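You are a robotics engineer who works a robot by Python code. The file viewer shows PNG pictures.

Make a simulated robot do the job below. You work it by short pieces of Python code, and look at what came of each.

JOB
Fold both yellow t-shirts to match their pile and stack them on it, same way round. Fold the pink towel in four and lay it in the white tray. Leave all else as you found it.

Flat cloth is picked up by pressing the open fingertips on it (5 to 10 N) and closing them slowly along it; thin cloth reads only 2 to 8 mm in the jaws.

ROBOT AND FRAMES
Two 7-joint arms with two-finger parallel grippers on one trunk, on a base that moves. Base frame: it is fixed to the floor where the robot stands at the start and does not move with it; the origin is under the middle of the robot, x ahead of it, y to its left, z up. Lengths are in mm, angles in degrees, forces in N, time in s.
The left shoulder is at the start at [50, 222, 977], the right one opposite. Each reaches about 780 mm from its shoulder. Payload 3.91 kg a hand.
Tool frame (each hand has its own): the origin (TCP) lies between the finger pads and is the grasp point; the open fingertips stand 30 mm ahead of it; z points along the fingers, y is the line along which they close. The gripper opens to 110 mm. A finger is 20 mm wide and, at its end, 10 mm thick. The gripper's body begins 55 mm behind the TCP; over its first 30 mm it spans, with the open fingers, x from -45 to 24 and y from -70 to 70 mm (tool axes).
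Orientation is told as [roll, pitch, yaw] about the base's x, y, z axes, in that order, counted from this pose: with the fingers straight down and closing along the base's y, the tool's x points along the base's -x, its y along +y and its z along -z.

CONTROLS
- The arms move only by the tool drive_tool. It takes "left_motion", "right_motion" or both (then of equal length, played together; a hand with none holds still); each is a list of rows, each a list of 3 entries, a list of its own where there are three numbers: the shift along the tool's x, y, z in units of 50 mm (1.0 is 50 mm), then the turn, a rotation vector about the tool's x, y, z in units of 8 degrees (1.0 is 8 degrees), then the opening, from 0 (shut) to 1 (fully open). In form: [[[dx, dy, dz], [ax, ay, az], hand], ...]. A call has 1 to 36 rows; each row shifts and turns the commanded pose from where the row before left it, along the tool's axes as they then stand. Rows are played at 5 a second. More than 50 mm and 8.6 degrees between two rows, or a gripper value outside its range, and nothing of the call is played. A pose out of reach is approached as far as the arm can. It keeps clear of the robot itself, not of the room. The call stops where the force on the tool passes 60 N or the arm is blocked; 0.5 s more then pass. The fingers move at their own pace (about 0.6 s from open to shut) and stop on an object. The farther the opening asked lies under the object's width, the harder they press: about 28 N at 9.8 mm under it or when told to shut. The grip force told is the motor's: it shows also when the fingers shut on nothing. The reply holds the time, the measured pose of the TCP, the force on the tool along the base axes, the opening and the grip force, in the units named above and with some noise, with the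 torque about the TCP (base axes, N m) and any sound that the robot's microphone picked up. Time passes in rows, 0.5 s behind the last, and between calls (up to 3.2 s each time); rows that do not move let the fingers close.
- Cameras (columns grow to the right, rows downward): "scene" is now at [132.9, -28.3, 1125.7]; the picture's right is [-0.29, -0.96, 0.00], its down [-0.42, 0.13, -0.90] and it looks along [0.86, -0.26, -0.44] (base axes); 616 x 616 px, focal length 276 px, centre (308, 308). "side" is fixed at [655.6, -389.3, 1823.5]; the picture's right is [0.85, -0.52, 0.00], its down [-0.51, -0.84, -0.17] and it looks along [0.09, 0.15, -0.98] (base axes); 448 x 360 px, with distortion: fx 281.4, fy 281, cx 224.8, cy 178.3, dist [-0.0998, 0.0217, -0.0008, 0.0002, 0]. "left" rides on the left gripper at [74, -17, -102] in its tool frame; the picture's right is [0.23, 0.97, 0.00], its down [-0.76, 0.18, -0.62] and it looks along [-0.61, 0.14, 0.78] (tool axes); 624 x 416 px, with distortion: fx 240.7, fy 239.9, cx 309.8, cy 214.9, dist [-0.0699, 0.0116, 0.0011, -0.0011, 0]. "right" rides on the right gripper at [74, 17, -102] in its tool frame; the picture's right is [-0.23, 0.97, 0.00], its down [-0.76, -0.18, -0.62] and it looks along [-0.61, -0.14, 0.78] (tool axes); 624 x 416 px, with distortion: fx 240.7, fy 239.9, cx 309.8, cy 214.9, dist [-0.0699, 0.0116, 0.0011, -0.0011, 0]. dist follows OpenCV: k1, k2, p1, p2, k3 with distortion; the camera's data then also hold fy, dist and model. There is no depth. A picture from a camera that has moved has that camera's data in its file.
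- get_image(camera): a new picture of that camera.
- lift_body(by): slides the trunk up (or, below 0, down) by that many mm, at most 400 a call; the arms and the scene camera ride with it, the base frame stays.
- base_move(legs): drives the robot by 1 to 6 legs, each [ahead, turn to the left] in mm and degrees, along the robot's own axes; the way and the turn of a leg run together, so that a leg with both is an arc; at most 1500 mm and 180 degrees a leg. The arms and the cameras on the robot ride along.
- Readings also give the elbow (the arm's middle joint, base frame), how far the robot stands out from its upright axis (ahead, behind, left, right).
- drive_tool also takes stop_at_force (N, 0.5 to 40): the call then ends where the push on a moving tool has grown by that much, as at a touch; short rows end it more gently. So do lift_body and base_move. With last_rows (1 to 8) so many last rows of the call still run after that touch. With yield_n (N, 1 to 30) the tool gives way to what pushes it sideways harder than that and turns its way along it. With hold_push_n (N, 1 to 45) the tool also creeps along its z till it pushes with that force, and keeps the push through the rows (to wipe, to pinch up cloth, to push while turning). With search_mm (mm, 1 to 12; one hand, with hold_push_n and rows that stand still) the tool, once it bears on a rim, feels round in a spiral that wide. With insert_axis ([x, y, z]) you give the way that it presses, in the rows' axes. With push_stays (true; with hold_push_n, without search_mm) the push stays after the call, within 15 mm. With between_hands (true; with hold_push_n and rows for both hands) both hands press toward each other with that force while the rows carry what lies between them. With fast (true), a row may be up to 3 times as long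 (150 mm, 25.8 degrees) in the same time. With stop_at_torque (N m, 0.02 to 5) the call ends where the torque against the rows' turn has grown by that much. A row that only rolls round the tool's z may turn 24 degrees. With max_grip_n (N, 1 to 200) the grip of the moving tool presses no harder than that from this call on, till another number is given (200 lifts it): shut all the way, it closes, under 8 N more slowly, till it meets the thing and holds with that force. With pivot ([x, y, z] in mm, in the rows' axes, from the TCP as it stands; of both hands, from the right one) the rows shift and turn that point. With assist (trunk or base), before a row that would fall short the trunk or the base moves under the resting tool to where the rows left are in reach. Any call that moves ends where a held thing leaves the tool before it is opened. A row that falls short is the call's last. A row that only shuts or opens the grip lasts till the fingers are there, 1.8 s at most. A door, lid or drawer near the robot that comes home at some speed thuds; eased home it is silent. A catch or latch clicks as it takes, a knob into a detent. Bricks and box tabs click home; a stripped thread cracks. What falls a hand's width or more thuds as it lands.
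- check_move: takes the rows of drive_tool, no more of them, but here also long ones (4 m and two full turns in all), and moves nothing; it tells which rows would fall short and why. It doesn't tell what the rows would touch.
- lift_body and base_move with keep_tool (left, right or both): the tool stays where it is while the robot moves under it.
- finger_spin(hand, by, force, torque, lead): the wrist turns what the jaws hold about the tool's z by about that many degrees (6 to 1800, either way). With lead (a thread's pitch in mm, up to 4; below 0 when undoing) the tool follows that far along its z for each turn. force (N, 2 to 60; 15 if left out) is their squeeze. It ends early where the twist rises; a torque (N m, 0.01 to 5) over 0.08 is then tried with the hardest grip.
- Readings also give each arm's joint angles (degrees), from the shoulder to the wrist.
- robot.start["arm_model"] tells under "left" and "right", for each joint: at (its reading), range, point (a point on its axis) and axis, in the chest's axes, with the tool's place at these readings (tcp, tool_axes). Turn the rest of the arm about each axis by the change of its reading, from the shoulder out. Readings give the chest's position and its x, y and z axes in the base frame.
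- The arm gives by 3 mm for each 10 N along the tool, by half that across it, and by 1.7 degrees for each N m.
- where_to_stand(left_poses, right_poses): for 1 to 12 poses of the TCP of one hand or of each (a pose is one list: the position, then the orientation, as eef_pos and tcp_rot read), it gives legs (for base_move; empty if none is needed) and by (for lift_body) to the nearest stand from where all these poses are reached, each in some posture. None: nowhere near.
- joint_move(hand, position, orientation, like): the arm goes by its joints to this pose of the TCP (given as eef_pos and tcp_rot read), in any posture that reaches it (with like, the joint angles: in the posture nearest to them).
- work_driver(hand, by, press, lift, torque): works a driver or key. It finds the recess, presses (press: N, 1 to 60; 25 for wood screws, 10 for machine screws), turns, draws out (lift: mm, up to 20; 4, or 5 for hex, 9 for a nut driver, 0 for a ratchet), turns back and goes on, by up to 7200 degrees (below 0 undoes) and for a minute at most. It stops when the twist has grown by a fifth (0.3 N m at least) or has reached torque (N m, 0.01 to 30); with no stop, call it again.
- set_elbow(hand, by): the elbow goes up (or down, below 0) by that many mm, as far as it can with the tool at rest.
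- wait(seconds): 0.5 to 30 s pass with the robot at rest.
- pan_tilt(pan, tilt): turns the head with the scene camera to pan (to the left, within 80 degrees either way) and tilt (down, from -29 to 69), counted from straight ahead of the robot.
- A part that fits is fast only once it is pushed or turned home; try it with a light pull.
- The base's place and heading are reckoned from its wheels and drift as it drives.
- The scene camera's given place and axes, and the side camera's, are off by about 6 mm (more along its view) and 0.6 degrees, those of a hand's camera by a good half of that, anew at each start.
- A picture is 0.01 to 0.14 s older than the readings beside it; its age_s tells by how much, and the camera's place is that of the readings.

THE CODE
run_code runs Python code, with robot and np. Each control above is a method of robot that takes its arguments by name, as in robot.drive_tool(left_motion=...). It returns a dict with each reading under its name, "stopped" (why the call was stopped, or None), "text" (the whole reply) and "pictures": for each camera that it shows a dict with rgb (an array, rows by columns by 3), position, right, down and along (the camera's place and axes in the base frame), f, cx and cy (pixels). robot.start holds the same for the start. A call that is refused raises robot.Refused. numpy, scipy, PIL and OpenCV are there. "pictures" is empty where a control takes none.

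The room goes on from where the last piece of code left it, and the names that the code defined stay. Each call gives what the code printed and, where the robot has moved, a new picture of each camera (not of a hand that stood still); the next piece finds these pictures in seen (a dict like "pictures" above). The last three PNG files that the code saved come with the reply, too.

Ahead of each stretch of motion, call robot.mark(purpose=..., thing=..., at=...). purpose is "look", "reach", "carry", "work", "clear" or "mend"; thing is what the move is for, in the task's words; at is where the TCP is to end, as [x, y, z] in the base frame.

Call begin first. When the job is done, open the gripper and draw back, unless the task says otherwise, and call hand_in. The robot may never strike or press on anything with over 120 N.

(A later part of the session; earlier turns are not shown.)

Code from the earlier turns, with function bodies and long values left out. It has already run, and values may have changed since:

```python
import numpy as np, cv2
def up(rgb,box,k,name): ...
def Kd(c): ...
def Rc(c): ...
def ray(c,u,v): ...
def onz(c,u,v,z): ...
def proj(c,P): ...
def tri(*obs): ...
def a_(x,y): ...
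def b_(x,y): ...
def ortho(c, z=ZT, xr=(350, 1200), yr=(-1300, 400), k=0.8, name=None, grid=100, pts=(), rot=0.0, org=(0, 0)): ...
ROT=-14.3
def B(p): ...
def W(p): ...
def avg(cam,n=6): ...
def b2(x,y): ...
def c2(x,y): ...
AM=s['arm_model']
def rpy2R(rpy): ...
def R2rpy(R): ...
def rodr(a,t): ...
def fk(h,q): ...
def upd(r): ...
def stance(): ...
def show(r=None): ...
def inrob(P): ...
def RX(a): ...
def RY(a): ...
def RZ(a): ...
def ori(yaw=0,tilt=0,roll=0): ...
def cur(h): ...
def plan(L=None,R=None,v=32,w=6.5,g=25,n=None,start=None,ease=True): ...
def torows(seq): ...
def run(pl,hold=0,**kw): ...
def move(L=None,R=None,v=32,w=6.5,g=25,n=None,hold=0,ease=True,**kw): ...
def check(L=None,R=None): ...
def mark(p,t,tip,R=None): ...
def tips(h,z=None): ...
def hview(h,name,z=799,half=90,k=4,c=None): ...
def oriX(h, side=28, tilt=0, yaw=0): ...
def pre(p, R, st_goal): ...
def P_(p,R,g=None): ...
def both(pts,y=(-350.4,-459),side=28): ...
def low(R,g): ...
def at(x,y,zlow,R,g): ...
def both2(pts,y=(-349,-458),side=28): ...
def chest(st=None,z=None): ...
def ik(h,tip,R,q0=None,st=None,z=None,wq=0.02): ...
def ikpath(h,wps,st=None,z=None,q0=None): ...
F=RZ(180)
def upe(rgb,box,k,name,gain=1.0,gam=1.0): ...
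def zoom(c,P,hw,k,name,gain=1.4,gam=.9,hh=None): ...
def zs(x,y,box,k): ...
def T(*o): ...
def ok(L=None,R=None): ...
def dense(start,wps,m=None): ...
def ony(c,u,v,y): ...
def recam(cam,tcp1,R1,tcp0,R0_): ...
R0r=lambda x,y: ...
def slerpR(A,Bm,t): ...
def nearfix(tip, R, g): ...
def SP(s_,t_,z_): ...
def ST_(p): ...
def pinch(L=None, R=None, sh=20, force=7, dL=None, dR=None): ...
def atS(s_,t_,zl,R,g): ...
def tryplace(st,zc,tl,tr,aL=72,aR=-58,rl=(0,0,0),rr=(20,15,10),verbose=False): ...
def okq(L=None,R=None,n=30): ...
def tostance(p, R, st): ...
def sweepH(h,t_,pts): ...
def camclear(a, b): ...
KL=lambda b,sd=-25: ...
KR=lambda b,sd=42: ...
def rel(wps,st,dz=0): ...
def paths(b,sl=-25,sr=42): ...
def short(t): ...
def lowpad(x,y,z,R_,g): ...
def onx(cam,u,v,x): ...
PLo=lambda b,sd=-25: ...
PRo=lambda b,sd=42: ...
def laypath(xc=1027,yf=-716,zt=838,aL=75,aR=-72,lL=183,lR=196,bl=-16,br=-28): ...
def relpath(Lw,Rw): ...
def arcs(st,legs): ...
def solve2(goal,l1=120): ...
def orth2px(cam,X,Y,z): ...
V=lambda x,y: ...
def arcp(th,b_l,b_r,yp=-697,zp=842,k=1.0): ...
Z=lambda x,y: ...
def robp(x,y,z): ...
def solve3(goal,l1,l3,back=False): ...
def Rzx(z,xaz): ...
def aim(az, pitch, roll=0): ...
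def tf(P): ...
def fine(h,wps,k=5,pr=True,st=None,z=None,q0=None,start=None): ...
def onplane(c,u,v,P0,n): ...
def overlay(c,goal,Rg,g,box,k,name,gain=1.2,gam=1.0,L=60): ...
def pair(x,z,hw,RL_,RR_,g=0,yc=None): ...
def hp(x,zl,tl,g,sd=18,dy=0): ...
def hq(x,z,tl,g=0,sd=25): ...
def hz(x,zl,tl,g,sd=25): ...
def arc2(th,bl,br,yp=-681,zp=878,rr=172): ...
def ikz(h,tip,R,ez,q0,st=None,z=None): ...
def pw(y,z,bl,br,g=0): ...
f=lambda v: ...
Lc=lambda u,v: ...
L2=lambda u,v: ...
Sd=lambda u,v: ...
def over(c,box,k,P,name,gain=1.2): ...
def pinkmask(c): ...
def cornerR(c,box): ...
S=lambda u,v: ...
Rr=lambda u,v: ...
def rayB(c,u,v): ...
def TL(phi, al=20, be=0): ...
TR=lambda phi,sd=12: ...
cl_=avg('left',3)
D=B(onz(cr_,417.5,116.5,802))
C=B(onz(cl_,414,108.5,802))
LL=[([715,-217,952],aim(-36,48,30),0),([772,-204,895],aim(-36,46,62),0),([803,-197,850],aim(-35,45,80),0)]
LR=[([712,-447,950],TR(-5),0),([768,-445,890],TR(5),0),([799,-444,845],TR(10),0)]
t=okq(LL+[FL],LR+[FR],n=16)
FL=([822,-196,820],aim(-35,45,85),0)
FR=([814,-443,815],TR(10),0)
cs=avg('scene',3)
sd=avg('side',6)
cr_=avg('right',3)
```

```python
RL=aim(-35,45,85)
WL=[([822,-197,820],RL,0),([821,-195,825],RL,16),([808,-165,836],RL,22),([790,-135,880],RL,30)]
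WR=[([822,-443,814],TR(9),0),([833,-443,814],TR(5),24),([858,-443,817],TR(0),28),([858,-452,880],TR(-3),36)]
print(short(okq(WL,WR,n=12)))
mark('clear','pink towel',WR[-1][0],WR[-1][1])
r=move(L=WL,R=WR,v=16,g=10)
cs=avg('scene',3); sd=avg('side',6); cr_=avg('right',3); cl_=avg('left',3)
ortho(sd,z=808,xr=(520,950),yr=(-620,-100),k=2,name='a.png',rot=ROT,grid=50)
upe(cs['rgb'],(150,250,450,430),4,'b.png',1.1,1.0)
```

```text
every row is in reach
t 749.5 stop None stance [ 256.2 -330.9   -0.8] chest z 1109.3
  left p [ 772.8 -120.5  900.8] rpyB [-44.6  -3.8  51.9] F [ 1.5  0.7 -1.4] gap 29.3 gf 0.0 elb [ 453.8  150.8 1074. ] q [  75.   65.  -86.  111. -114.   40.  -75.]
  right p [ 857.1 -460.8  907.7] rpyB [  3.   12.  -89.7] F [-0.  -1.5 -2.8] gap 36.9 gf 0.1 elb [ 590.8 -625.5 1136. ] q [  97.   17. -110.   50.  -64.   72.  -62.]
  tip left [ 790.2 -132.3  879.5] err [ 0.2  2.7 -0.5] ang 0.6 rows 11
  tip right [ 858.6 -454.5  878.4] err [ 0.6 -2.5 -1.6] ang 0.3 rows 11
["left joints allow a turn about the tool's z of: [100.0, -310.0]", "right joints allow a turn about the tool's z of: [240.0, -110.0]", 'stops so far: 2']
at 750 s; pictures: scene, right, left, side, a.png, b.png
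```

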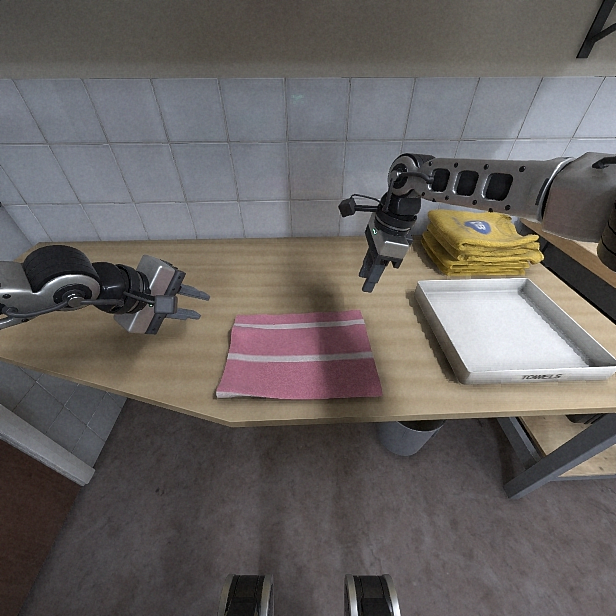

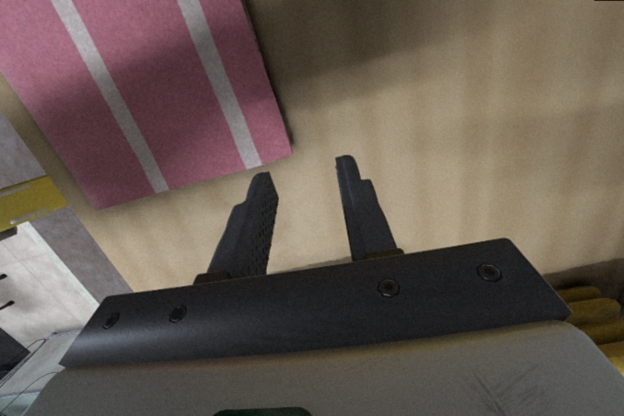

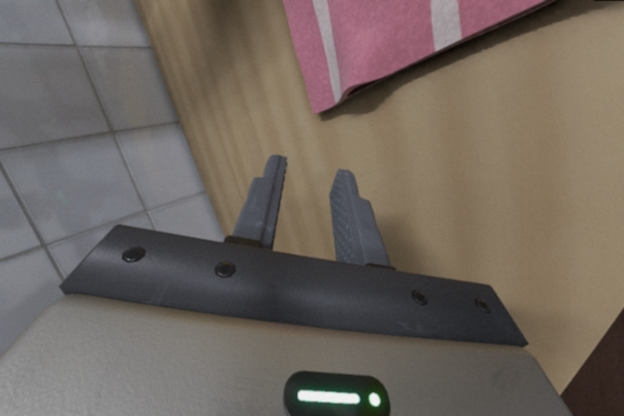

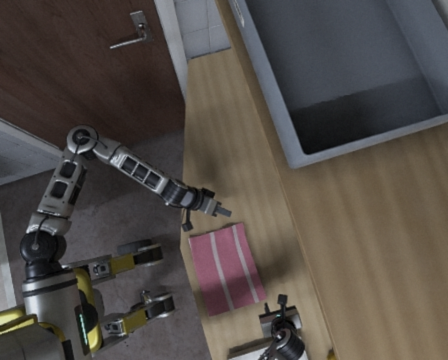

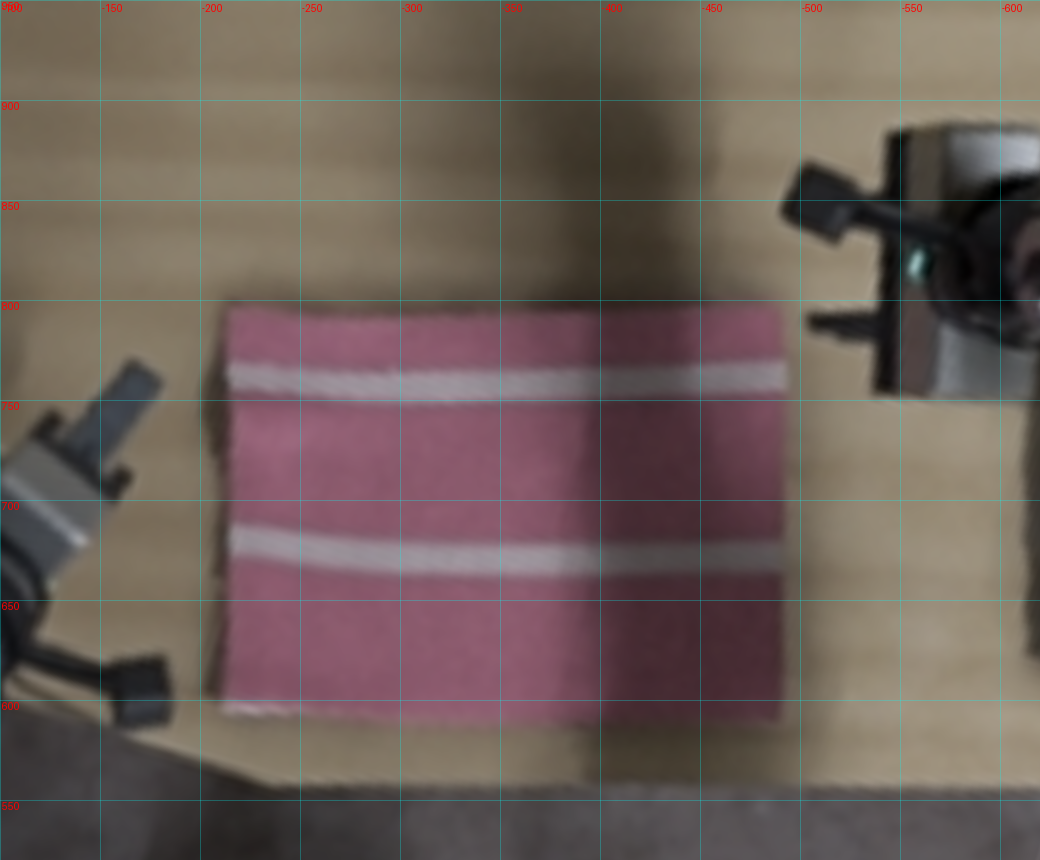

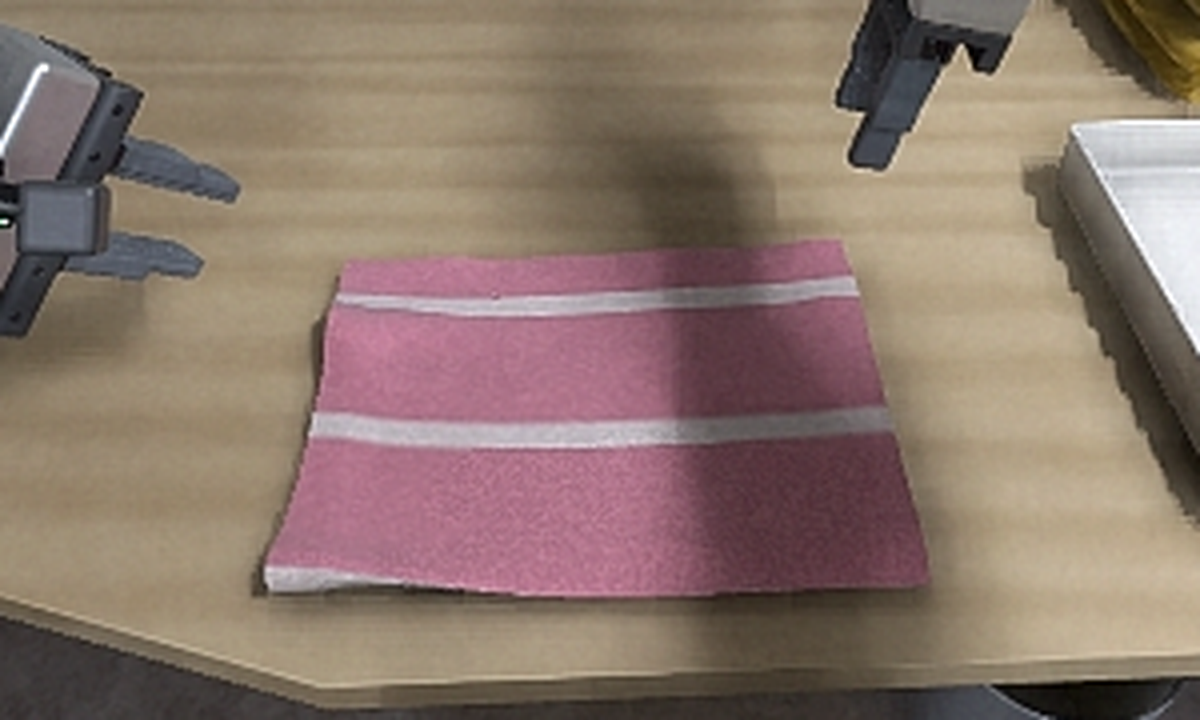

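```python
print('scene',[B(onz(cs,150+u/4-.4,250+v/4-.4,z)).round().tolist() for u,v,z in ((344,262,806),(840,240,806),(930,583,806),(265,590,803))])
print('R',[B(onz(cr_,u,v,z)).round().tolist() for u,v,z in ((291,154,806),(97,209,808))],'L',B(onz(cl_,316,113,806)).round())
def marg(h,q):
    rg=np.array(AM[h]['range']); m=np.minimum(q-rg[:,0],rg[:,1]-q); return min(m.min(),abs(q[5])-10)
res=[]
q0={'left':np.array([90,40,-90,90,-90,80,-110.]),'right':np.array([100,30,-100,90,-70,75,-60.])}
for far in ('left','right'):
    near='right' if far=='left' else 'left'
    for l in (0,40,80,120):
        for t in (-30,-22,-15,-8,0,8,15,22,30):
            st=arcs(stance(),[(l,t)])[-1]; m=1e9
            for h,X,tl in ((far,820,0),(near,668,12)):
                for y in (-200,-440):
                    best=-99
                    for FF in (np.eye(3),F):
                        qq=q0[h].copy(); qq[6]=(-110 if FF is not F else 70) if h=='left' else (-150 if FF is not F else 30)
                        q,e,a,pts=ik(h,[X,y,800],ori(0,tl)@FF,qq,st,wq=0.005); best=max(best,marg(h,q)-e*3)
                    m=min(m,best)
            res.append((round(m,1),far,l,t))
print(sorted(res,reverse=True)[:12])
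```

```text
scene [[835.0, -177.0, 806.0], [849.0, -457.0, 806.0], [632.0, -462.0, 806.0], [635.0, -178.0, 803.0]]
R [[842.0, -451.0, 806.0], [633.0, -457.0, 808.0]] L [ 838. -180.  806.]
[(np.float64(9.2), 'left', 80, 0), (np.float64(9.1), 'right', 40, 8), (np.float64(8.7), 'right', 80, 8), (np.float64(7.3), 'right', 120, 8), (np.float64(6.3), 'left', 120, 0), (np.float64(2.8), 'right', 120, 0), (np.float64(1.0), 'right', 120, 15), (np.float64(1.0), 'right', 80, 15), (np.float64(1.0), 'right', 80, 0), (np.float64(1.0), 'right', 40, 15), (np.float64(1.0), 'left', 120, -8), (np.float64(1.0), 'left', 80, -8)]
at 750 s; pictures: none, as the robot has not moved
```

```python
def foldpath(X,R_,y0,y1,z0=803,z1=818,H=115,tilt=0):
    yc=(y0+y1)/2; r_=(y0-y1)/2; o=[]
    for th in (25,60,90,120,150,180):
        a=np.radians(th); o.append(([X,yc+r_*np.cos(a),z0+(z1-z0)*th/180+H*np.sin(a)],R_,0))
    return o
for far,(l,t),dirn in (('left',(80,-2),1),('left',(80,-2),-1),('right',(70,8),1),('right',(70,8),-1)):
    st=arcs(stance(),[(l,t)])[-1]; y0,y1=(-200,-430) if dirn>0 else (-435,-205)
    for Ff,Fn in ((F,np.eye(3)),(F,F)):
        Rf=ori(0,-3)@Ff; Rn=ori(0,14)@Fn
        wf=[([820,y0,900],Rf,52),([820,y0,802],Rf,52)]+foldpath(820,Rf,y0,y1); wn=[([668,y0,900],Rn,52),([668,y0,802],Rn,52)]+foldpath(668,Rn,y0,y1)
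        a,b=(wf,wn) if far=='left' else (wn,wf)
        print(far,dirn,Fn is F,camclear(a[1],b[1]),short(okq(rel(a,st),rel(b,st),n=36))[:420])
```

```text
left 1 False 204.2 every row is in reach
left 1 True 48.4 left hand would fall short: row 13, 14 (row 13: the arm would meet the other arm; short by 3.0 mm and 6.0 degrees | right hand would fall short: row 13, 14 (row 13: the arm would meet the other arm; short by 9.0 mm and 2.0 degrees
left -1 False 204.2 every row is in reach
left -1 True 48.4 left hand would fall short: row 13, 14, 15 (row 13: the arm would meet the other arm; short by 9.0 mm and 4.0 degrees
right 1 False 204.2 every row is in reach
right 1 True 48.4 every row is in reach
right -1 False 204.2 every row is in reach
right -1 True 48.4 every row is in reach
at 750 s; pictures: scene, side
```

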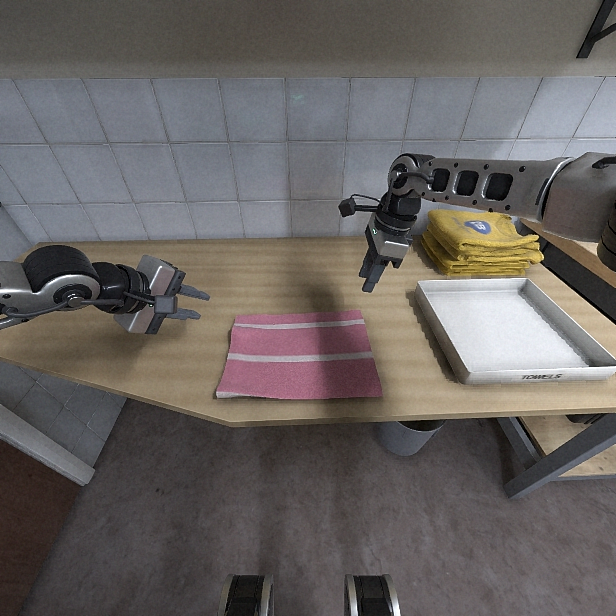

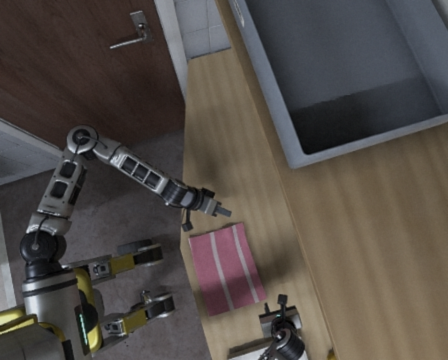

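```python
RN=ori(0,10,-4.5); RF=ori(0,0,-4.5)@F
st=arcs(stance(),[(70,8)])[-1]
hl=[([668,-197,870],RN,52)]; hr=[([845,-330,900],slerpR(cur('right')[1],RF,0.55),46),([820,-197,870],RF,52)]
mark('reach','pink towel',[668,-197,803],RN)
r=robot.base_move(legs=[[70,8]]); upd(r); print(r['stopped'],stance())
cs=avg('scene',3)
hl=[([720,-130,885],slerpR(cur('left')[1],RN,0.55),46),([668,-197,870],RN,52)]
fine('left',hl); fine('right',hr); pl=plan(hl,hr); print([int(camclear(a,b)) for a,b in zip(pl['left'],pl['right'])])
t=okq(hl,hr,n=14); print(short(t))
if t.startswith('every'):
    r=move(L=hl,R=hr)
    cr_=avg('right',3); cl_=avg('left',3)
    ortho(cr_,z=805,xr=(600,900),yr=(-400,-100),k=3,name='a.png',rot=ROT,grid=50)
    ortho(cl_,z=805,xr=(560,860),yr=(-400,-100),k=3,name='b.png',rot=ROT,grid=50)
    ortho(cs,z=805,xr=(560,900),yr=(-500,-120),k=2.5,name='c.png',rot=ROT,grid=50)
```

```text
None [ 323.8 -324.7    7.6]
[ 720 -130  885] q [  85.   59.  -90.  127. -107.   64.  -91.] err 0.0 0.0 elb [ 481.  167. 1093.] wr [ 641.  -73. 1082.]
[ 668 -197  870] q [  89.   38.  -95.  127. -103.   80.  -97.] err 0.0 0.0 elb [ 566.  101. 1105.] wr [ 630. -180. 1086.]
[ 845 -330  900] q [ 112.   17. -122.   82.  -67.   66.   23.] err 0.0 0.0 elb [ 682. -571. 1210.] wr [ 827. -339. 1119.]
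[ 820 -197  870] q [ 103.  -14. -124.   48.  -57.   77.   61.] err 0.0 0.0 elb [ 669. -415. 1163.] wr [ 820. -180. 1089.]
[242, 239, 233, 228, 225, 222, 220, 217, 213, 206, 200, 185, 172, 165, 167, 178, 189, 191]
every row is in reach
t 754.8 stop None stance [ 324.1 -324.6    7.6] chest z 1108.8
  left p [ 663.4 -194.6  900.1] rpyB [-4.5 -9.8  0.9] F [ 1.2  1.5 -1.6] gap 52.2 gf 0.0 elb [ 566.6  101.1 1103. ] q [  89.   39.  -94.  127. -102.   81.  -98.]
  right p [ 819.9 -194.   899.3] rpyB [   4.4   -0.1 -179.9] F [ 2.  -2.5  0.1] gap 51.9 gf 0.1 elb [ 668.7 -416.8 1154. ] q [ 101.  -14. -120.   47.  -60.   79.   61.]
  tip left [ 668.5 -196.8  870.6] err [0.5 0.2 0.6] ang 0.2 rows 17
  tip right [ 819.9 -196.3  869.4] err [-0.1  0.7 -0.6] ang 0.2 rows 17
["left joints allow a turn about the tool's z of: [70.0, -280.0]", "right joints allow a turn about the tool's z of: [120.0, -230.0]", 'stops so far: 2']
at 755 s; pictures: scene, right, left, side, a.png, b.png, c.png
```

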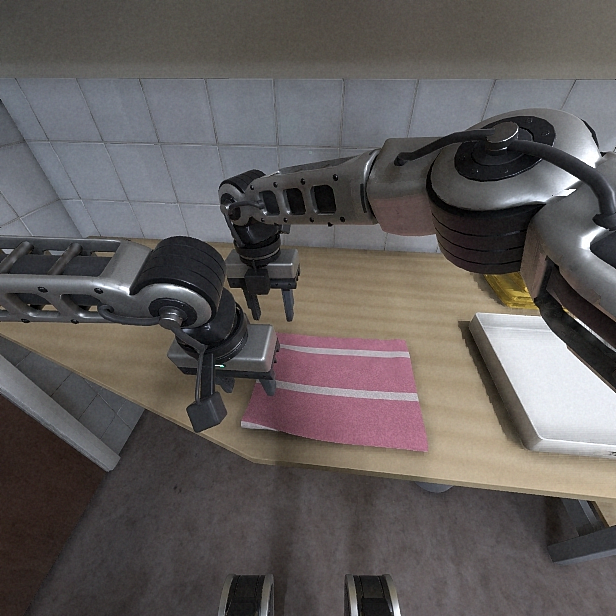

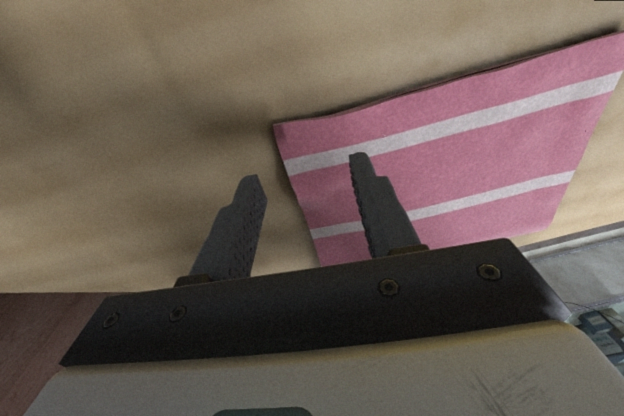

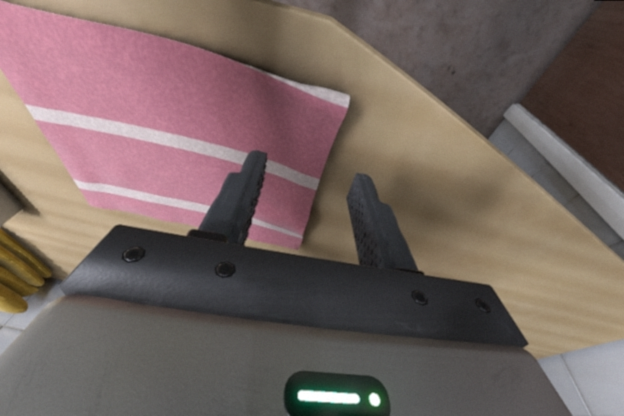

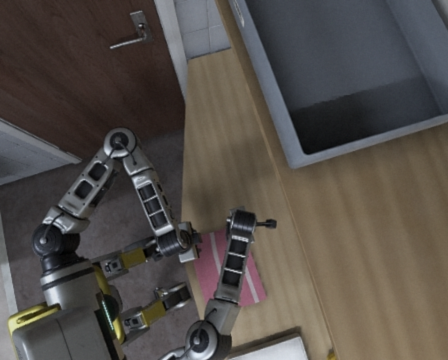

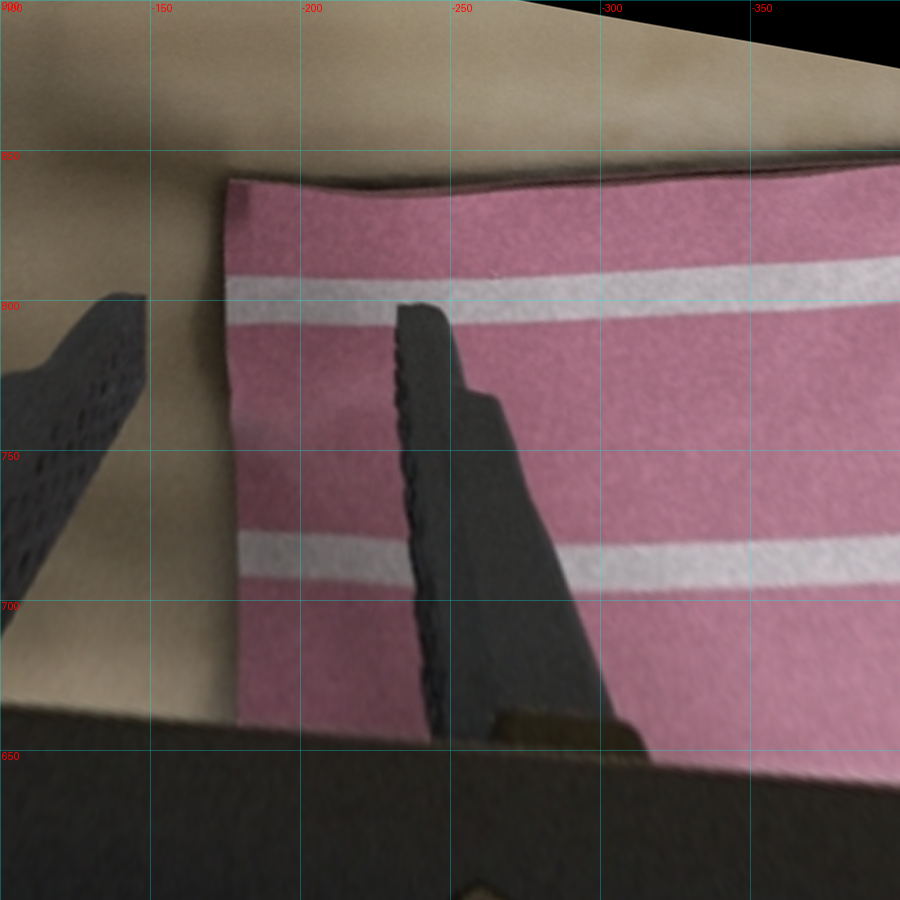

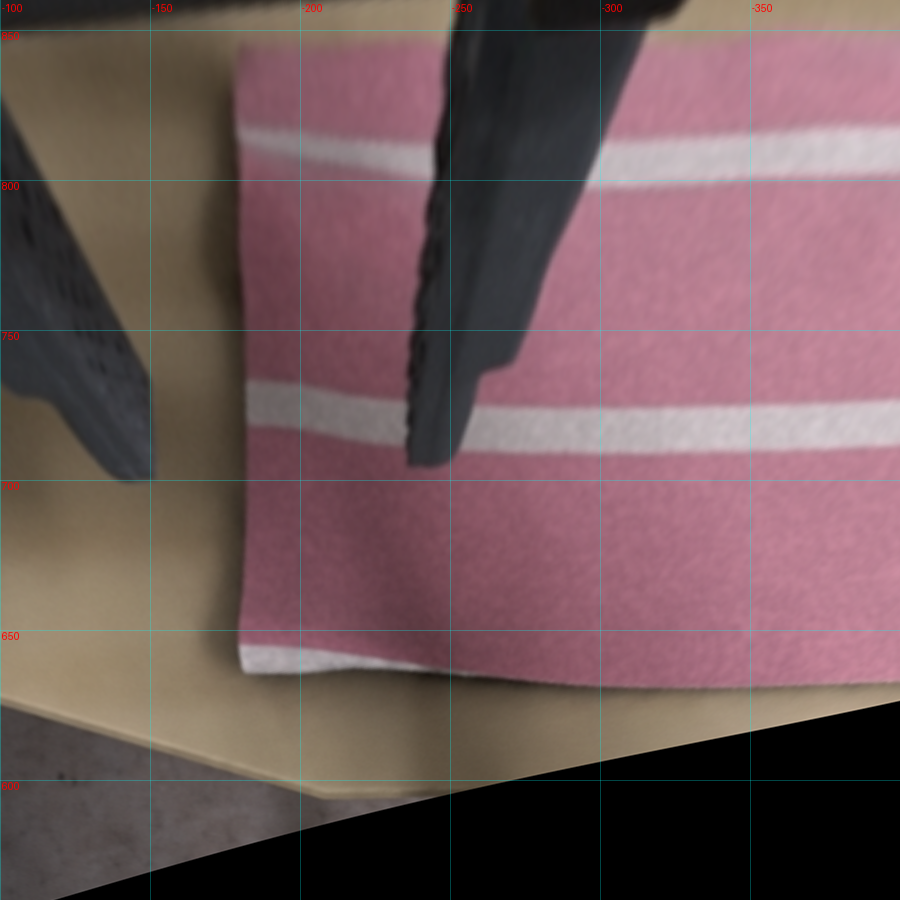

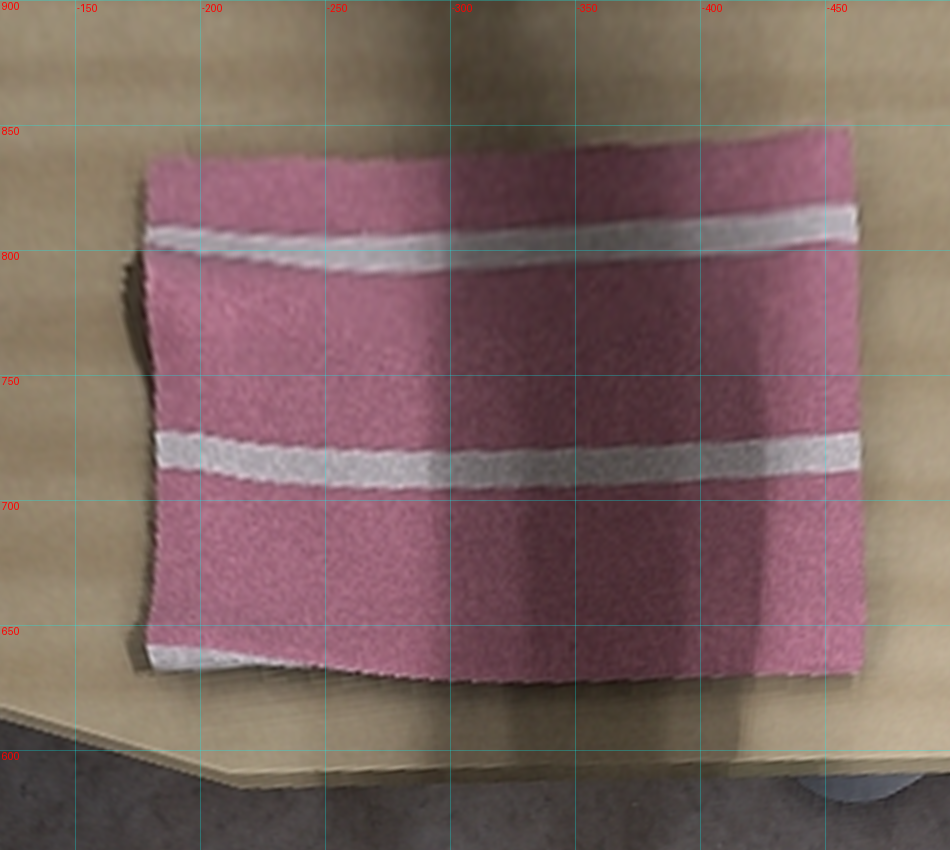

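```python
mark('reach','pink towel',[664,-223,803],RN)
r=pinch(L=(664,-201,801,RN,52),R=(817,-196,801,RF,52),sh=22,force=8,dL=(0,-1,0),dR=(0,-1,0))
cr_=avg('right',3); cl_=avg('left',3); cs=avg('scene',3)
upe(cr_['rgb'],(200,60,440,280),4,'a.png',1.2,1.0); upe(cl_['rgb'],(200,60,440,280),4,'b.png',1.2,1.0)
```

```text
t 756.3 stop None stance [ 324.1 -324.6    7.7] chest z 1108.9
  left p [ 659.  -199.2  838.8] rpyB [-4.6 -9.8  1. ] F [0.7 0.9 2.4] gap 52.2 gf 0.1 elb [ 568.3   94.3 1070. ] q [  82.   37. -100.  125. -113.   76.  -96.]
  right p [ 817.3 -195.   838. ] rpyB [   4.4   -0.1 -179.9] F [ 2.4 -0.8  2.2] gap 51.9 gf 0.1 elb [ 671.1 -414.1 1114. ] q [  93.  -14. -120.   45.  -67.   75.   62.]
  tip left [ 664.2 -201.5  809.3] err [ 0.2 -0.5 -0.2] ang 0.3 rows 5
  tip right [ 817.2 -197.3  808.1] err [ 0.2 -1.3  0.3] ang 0.2 rows 5
["left joints allow a turn about the tool's z of: [80.0, -290.0]", "right joints allow a turn about the tool's z of: [110.0, -230.0]", 'stops so far: 2']
t 757.9 stop None stance [ 324.1 -324.6    7.6] chest z 1108.9
  left p [ 658.9 -198.6  834.2] rpyB [ -4.9 -10.5   0.6] F [ 1.5 -0.6  6.9] gap 52.4 gf 0.5 elb [ 566.9   96.  1067. ] q [  81.   38. -100.  125. -115.   76.  -96.]
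  right p [ 817.4 -193.4  833.6] rpyB [  5.    0.2 180. ] F [ 1.9 -2.3  7. ] gap 52.1 gf 0.3 elb [ 668.6 -408.5 1109. ] q [  92.  -16. -121.   43.  -68.   75.   62.]
  tip left [ 664.3 -201.1  804.8] err [ 0.3 -0.1 -0.7] ang 0.7 rows 6
  tip right [ 817.5 -196.   803.7] err [ 0.5 -0.  -0.1] ang 0.5 rows 6
['left_mean force: [1.57, 0.01, 6.96]', 'right_mean force: [1.47, -3.47, 6.43]', "left joints allow a turn about the tool's z of: [80.0, -300.0]", "right joints allow a turn about the tool's z of: [110.0, -230.0]", 'stops so far: 2']
t 760.2 stop None stance [ 324.1 -324.6    7.6] chest z 1108.9
  left p [ 659.4 -219.7  835.7] rpyB [ -4.9 -10.5   0.7] F [0.1 2.5 8.7] gap 11.4 gf 26.6 elb [ 580.8   77.9 1064. ] q [  81.   33.  -99.  124. -115.   77.  -93.]
  right p [ 816.7 -213.3  836.2] rpyB [  4.3   0.3 180. ] F [3.5 3.2 7.9] gap 8.6 gf 26.9 elb [ 680.4 -434.4 1122. ] q [  94.  -10. -121.   52.  -68.   73.   64.]
  tip left [ 664.9 -222.2  806.3] err [0.5 0.9 1.5] ang 0.1 rows 11
  tip right [ 816.8 -215.5  806.3] err [-0.7  2.5  2.6] ang 0.7 rows 11
['left_mean force: [1.53, 2.18, 8.05]', 'right_mean force: [4.21, 2.23, 8.18]', "left joints allow a turn about the tool's z of: [90.0, -290.0]", "right joints allow a turn about the tool's z of: [110.0, -230.0]", 'stops so far: 2']
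at 760 s; pictures: scene, right, left, side, a.png, b.png
```

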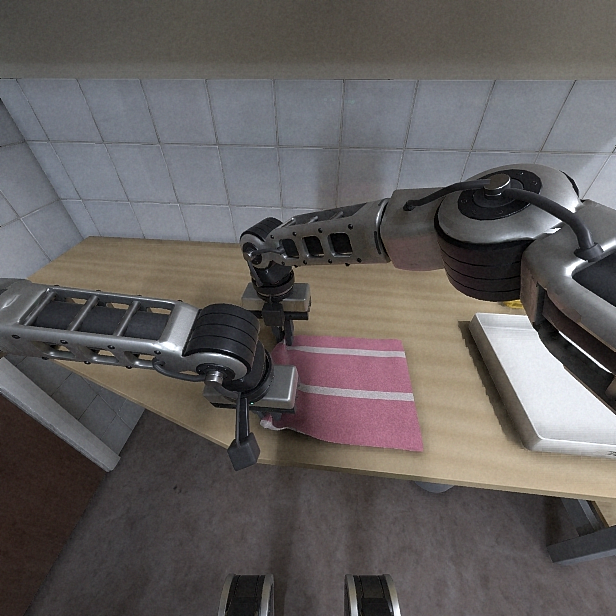

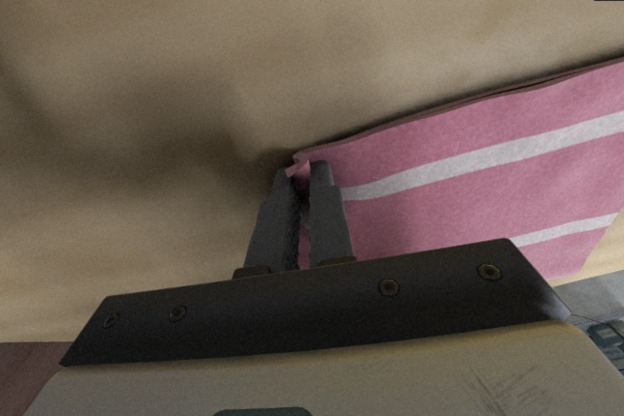

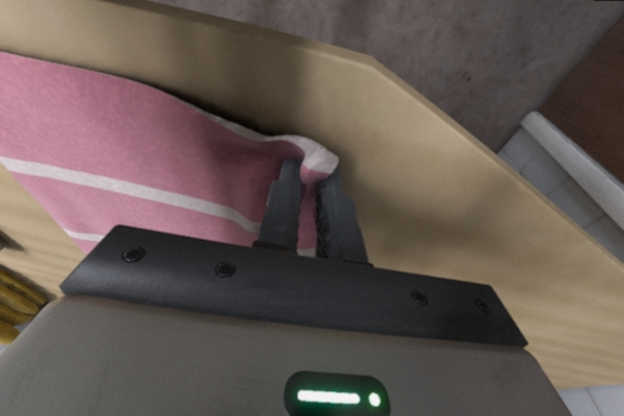

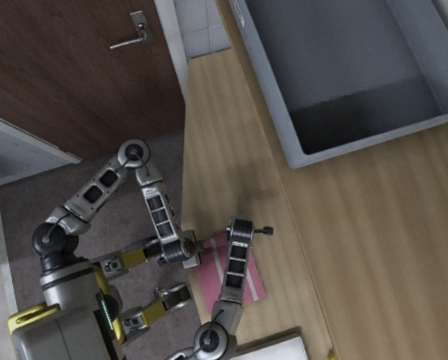

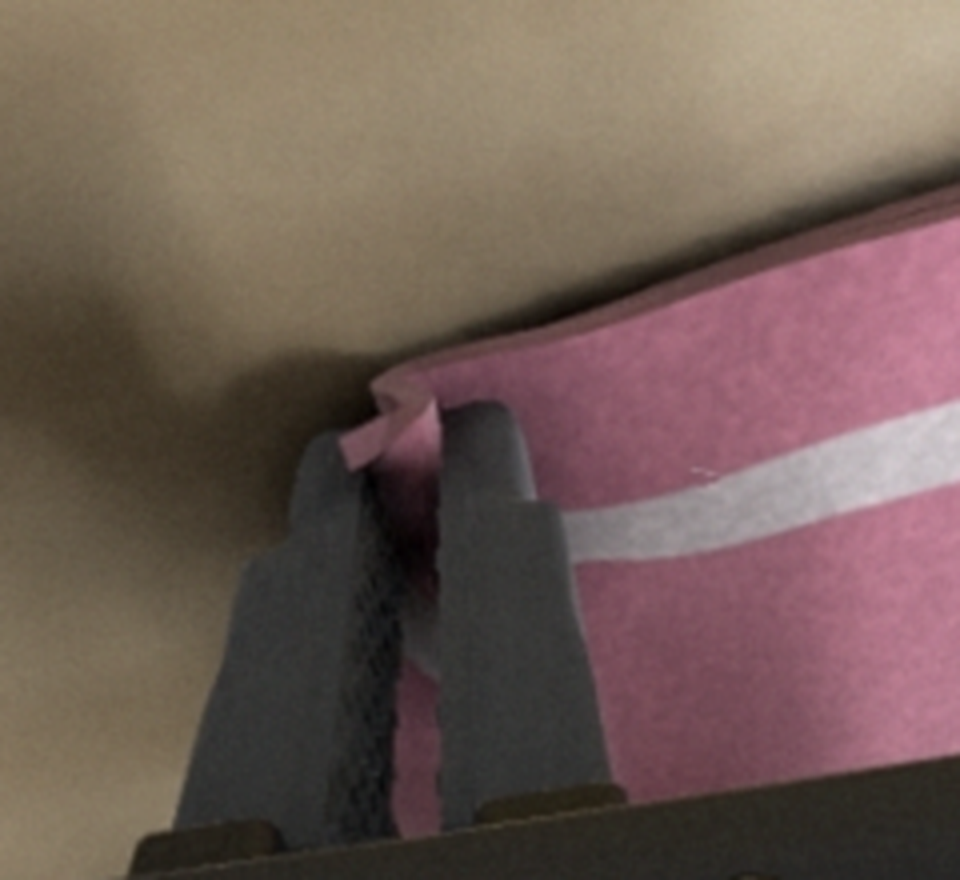

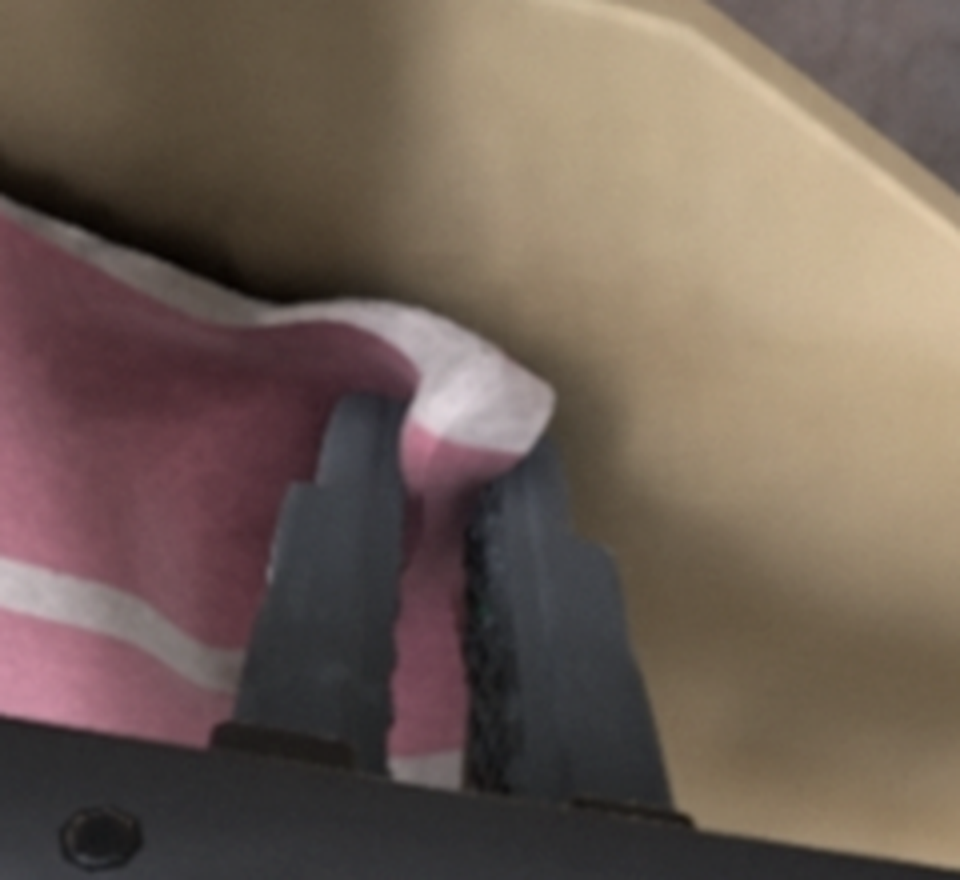

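```python
pL,pR=cur('left')[0],cur('right')[0]
RN0=ori(0,10,0); RF0=ori(0,0,0)@F
WL=[([664,-228,842],slerpR(RN,RN0,.3),0),([664,-262,874],slerpR(RN,RN0,.7),0),([665,-305,886],RN0,0)]
WR=[([817,-223,842],slerpR(RF,RF0,.3),0),([818,-258,874],slerpR(RF,RF0,.7),0),([819,-302,886],RF0,0)]
print(short(okq(WL,WR,n=8)))
mark('work','pink towel',[665,-401,822],RN0)
r=move(L=WL,R=WR,v=20)
cr_=avg('right',3); cl_=avg('left',3); cs=avg('scene',3); sd=avg('side',5)
upe(cs['rgb'],(220,280,460,480),5,'c.png',1.2,1.0)
```

```text
every row is in reach
t 762.3 stop None stance [ 324.1 -324.6    7.7] chest z 1108.9
  left p [ 659.9 -306.   911.9] rpyB [ 0.2 -9.7 -0.2] F [2.1 2.5 0.2] gap 9.9 gf 23.0 elb [ 632.1  -18.4 1106. ] q [  90.   12.  -92.  114. -101.   90.  -85.]
  right p [ 818.7 -303.2  913.1] rpyB [  0.6   0.  179.8] F [ 1.1  1.6 -0.8] gap 5.3 gf 19.1 elb [ 688.9 -544.7 1188. ] q [ 107.   11. -118.   78.  -68.   72.   66.]
  tip left [ 665.  -305.9  882.3] err [-0.  -0.9 -3.7] ang 0.4 rows 8
  tip right [ 818.7 -303.5  883.1] err [-0.3 -1.5 -2.9] ang 0.6 rows 8
["left joints allow a turn about the tool's z of: [80.0, -260.0]", "right joints allow a turn about the tool's z of: [120.0, -240.0]", 'stops so far: 2']
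at 762 s; pictures: scene, right, left, side, c.png
```

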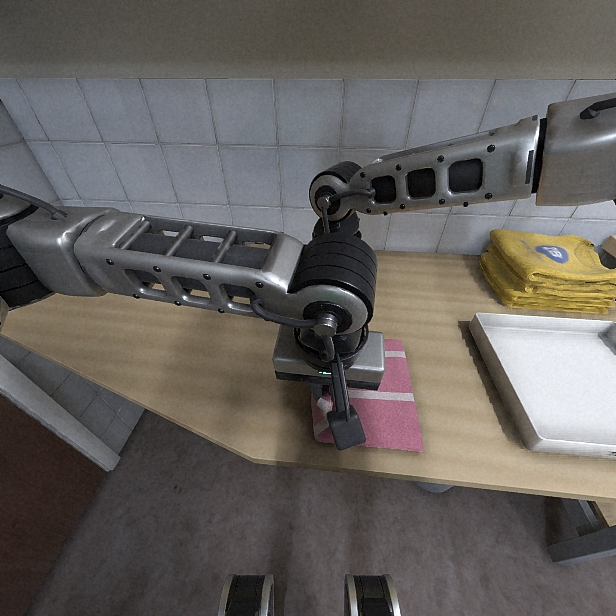

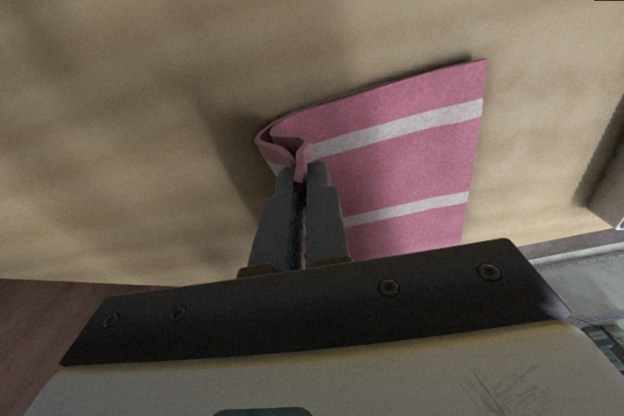

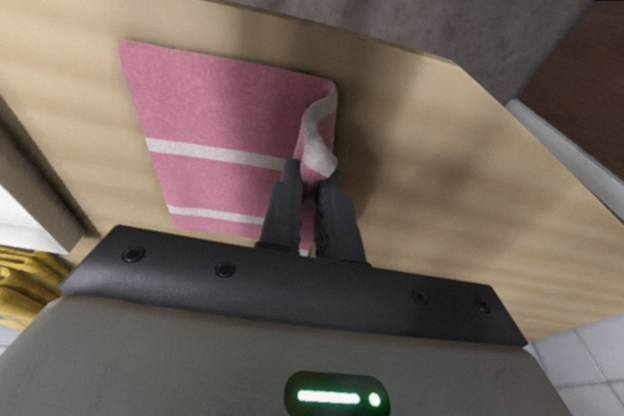

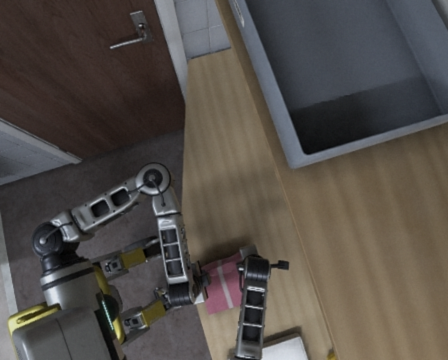

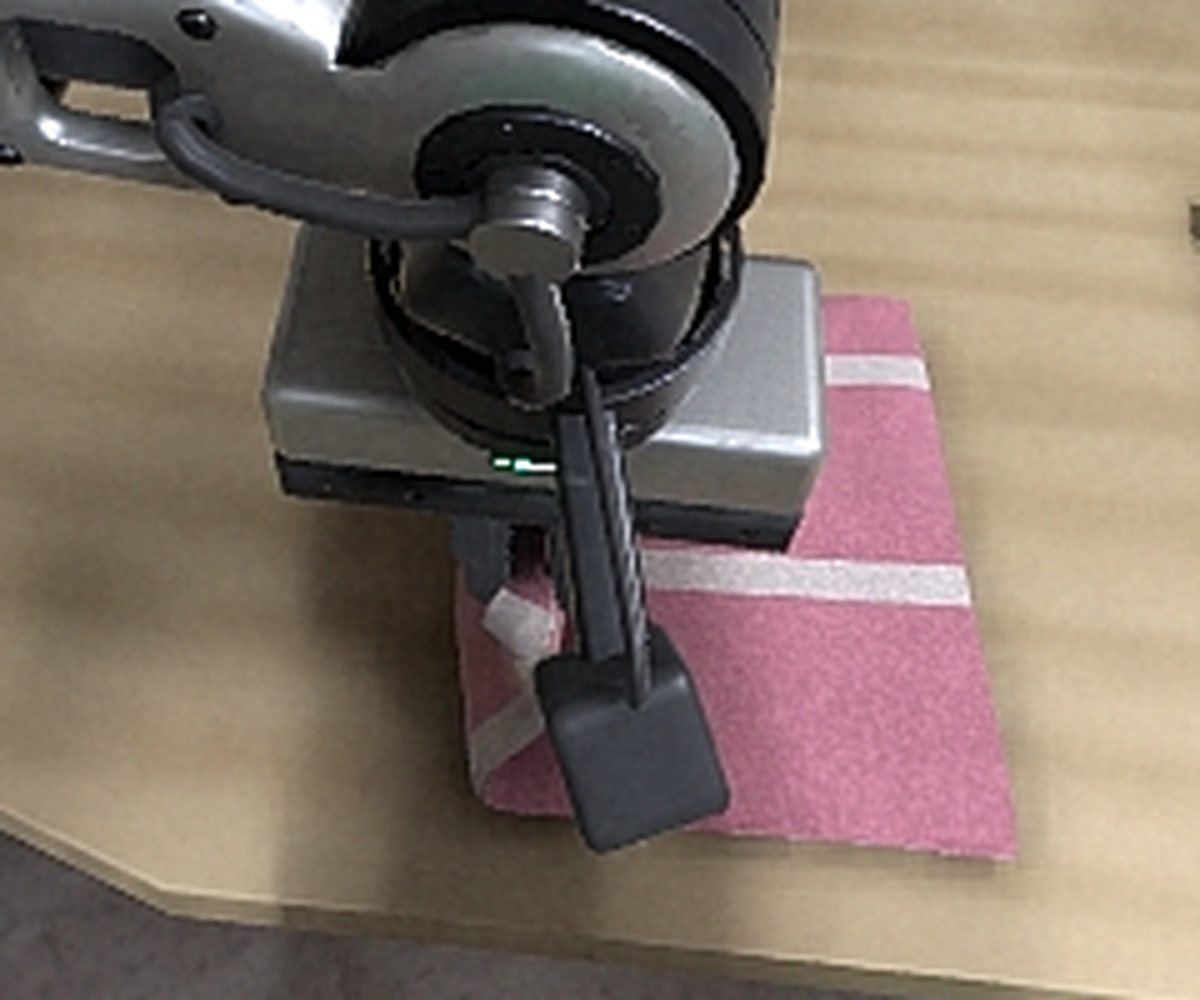

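```python
upe(cr_['rgb'],(230,90,370,230),7,'a.png',1.4,1.0); upe(cl_['rgb'],(260,60,380,230),6,'b.png',1.3,1.0)
print('R',[B(onz(cr_,u,v,z)).round().tolist() for u,v,z in ((486,60,805),(468,200,806))],'L',[B(onz(cl_,u,v,z)).round().tolist() for u,v,z in ((120,41,810),(147,145,808),(169,210,806))])
print('S',[B(onz(cs,220+u/5-.4,280+v/5-.4,z)).round().tolist() for u,v,z in ((908,300,806),(1015,858,806))])
```

```text
R [[847.0, -452.0, 805.0], [710.0, -458.0, 806.0]] L [[634.0, -450.0, 810.0], [722.0, -453.0, 808.0], [818.0, -452.0, 806.0]]
S [[847.0, -452.0, 806.0], [630.0, -456.0, 806.0]]
at 762 s; pictures: a.png, b.png
```

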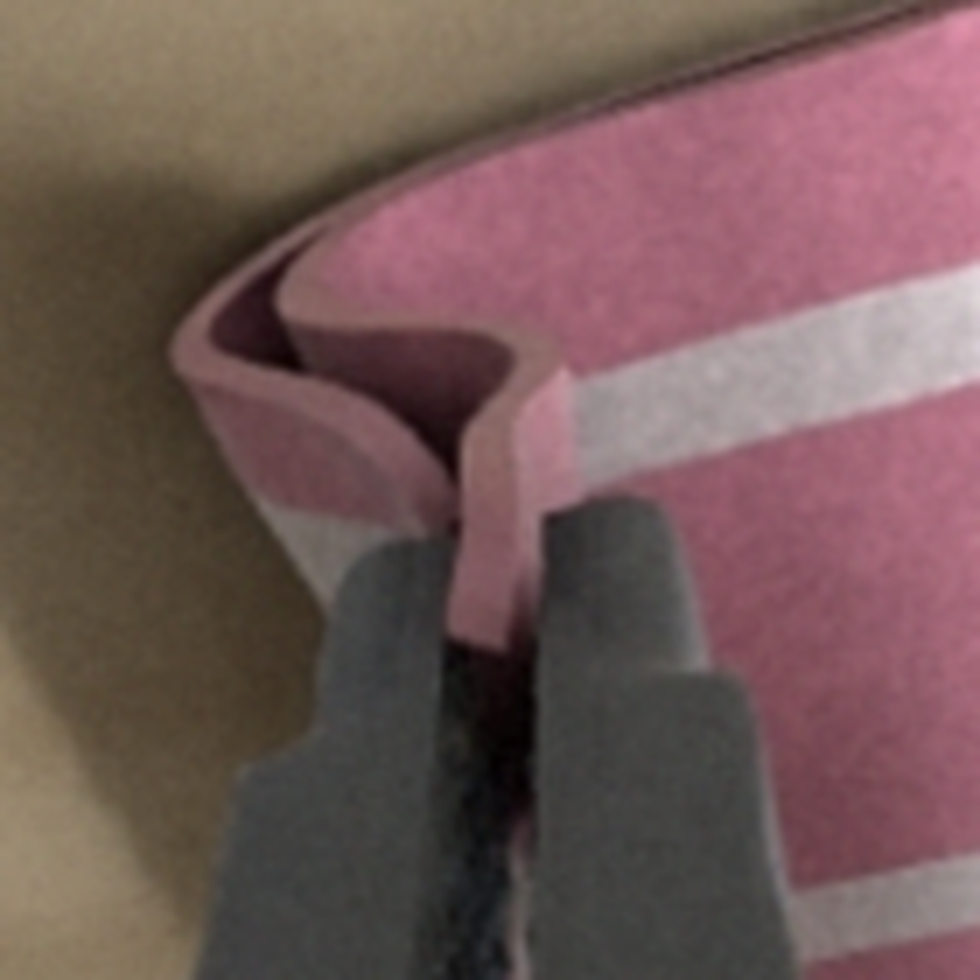

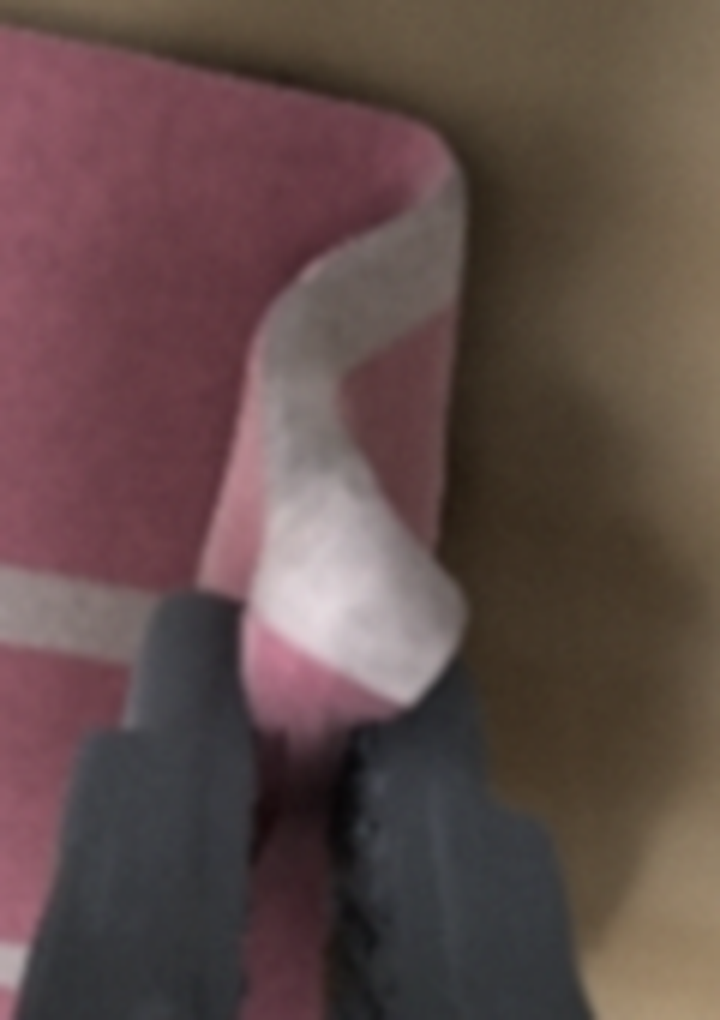

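```python
RN1=ori(0,10,12); RF1=ori(0,0,12)@F
WL=[([664,-350,876],slerpR(RN0,RN1,.4),0),([663,-388,853],slerpR(RN0,RN1,.8),0),([663,-408,830],RN1,0)]
WR=[([820,-348,876],slerpR(RF0,RF1,.4),0),([822,-387,853],slerpR(RF0,RF1,.8),0),([823,-408,830],RF1,0)]
print(RN1[:,2].round(2),short(okq(WL,WR,n=8))); fine('left',WL)
```

```text
[ 0.2  0.2 -1. ] every row is in reach
[ 664 -350  876] q [  90.   -1.  -93.  104. -100.   93.  -83.] err 0.0 0.0 elb [ 642.  -80. 1108.] wr [ 626. -368. 1092.]
[ 663 -388  853] q [  88.  -12.  -97.   93. -101.   94.  -84.] err 0.0 0.0 elb [ 639. -138. 1099.] wr [ 625. -424. 1067.]
[ 663 -408  830] q [  86.  -18. -100.   85. -102.   94.  -85.] err 0.0 0.0 elb [ 633. -168. 1087.] wr [ 625. -453. 1042.]
at 762 s; pictures: scene, side
```

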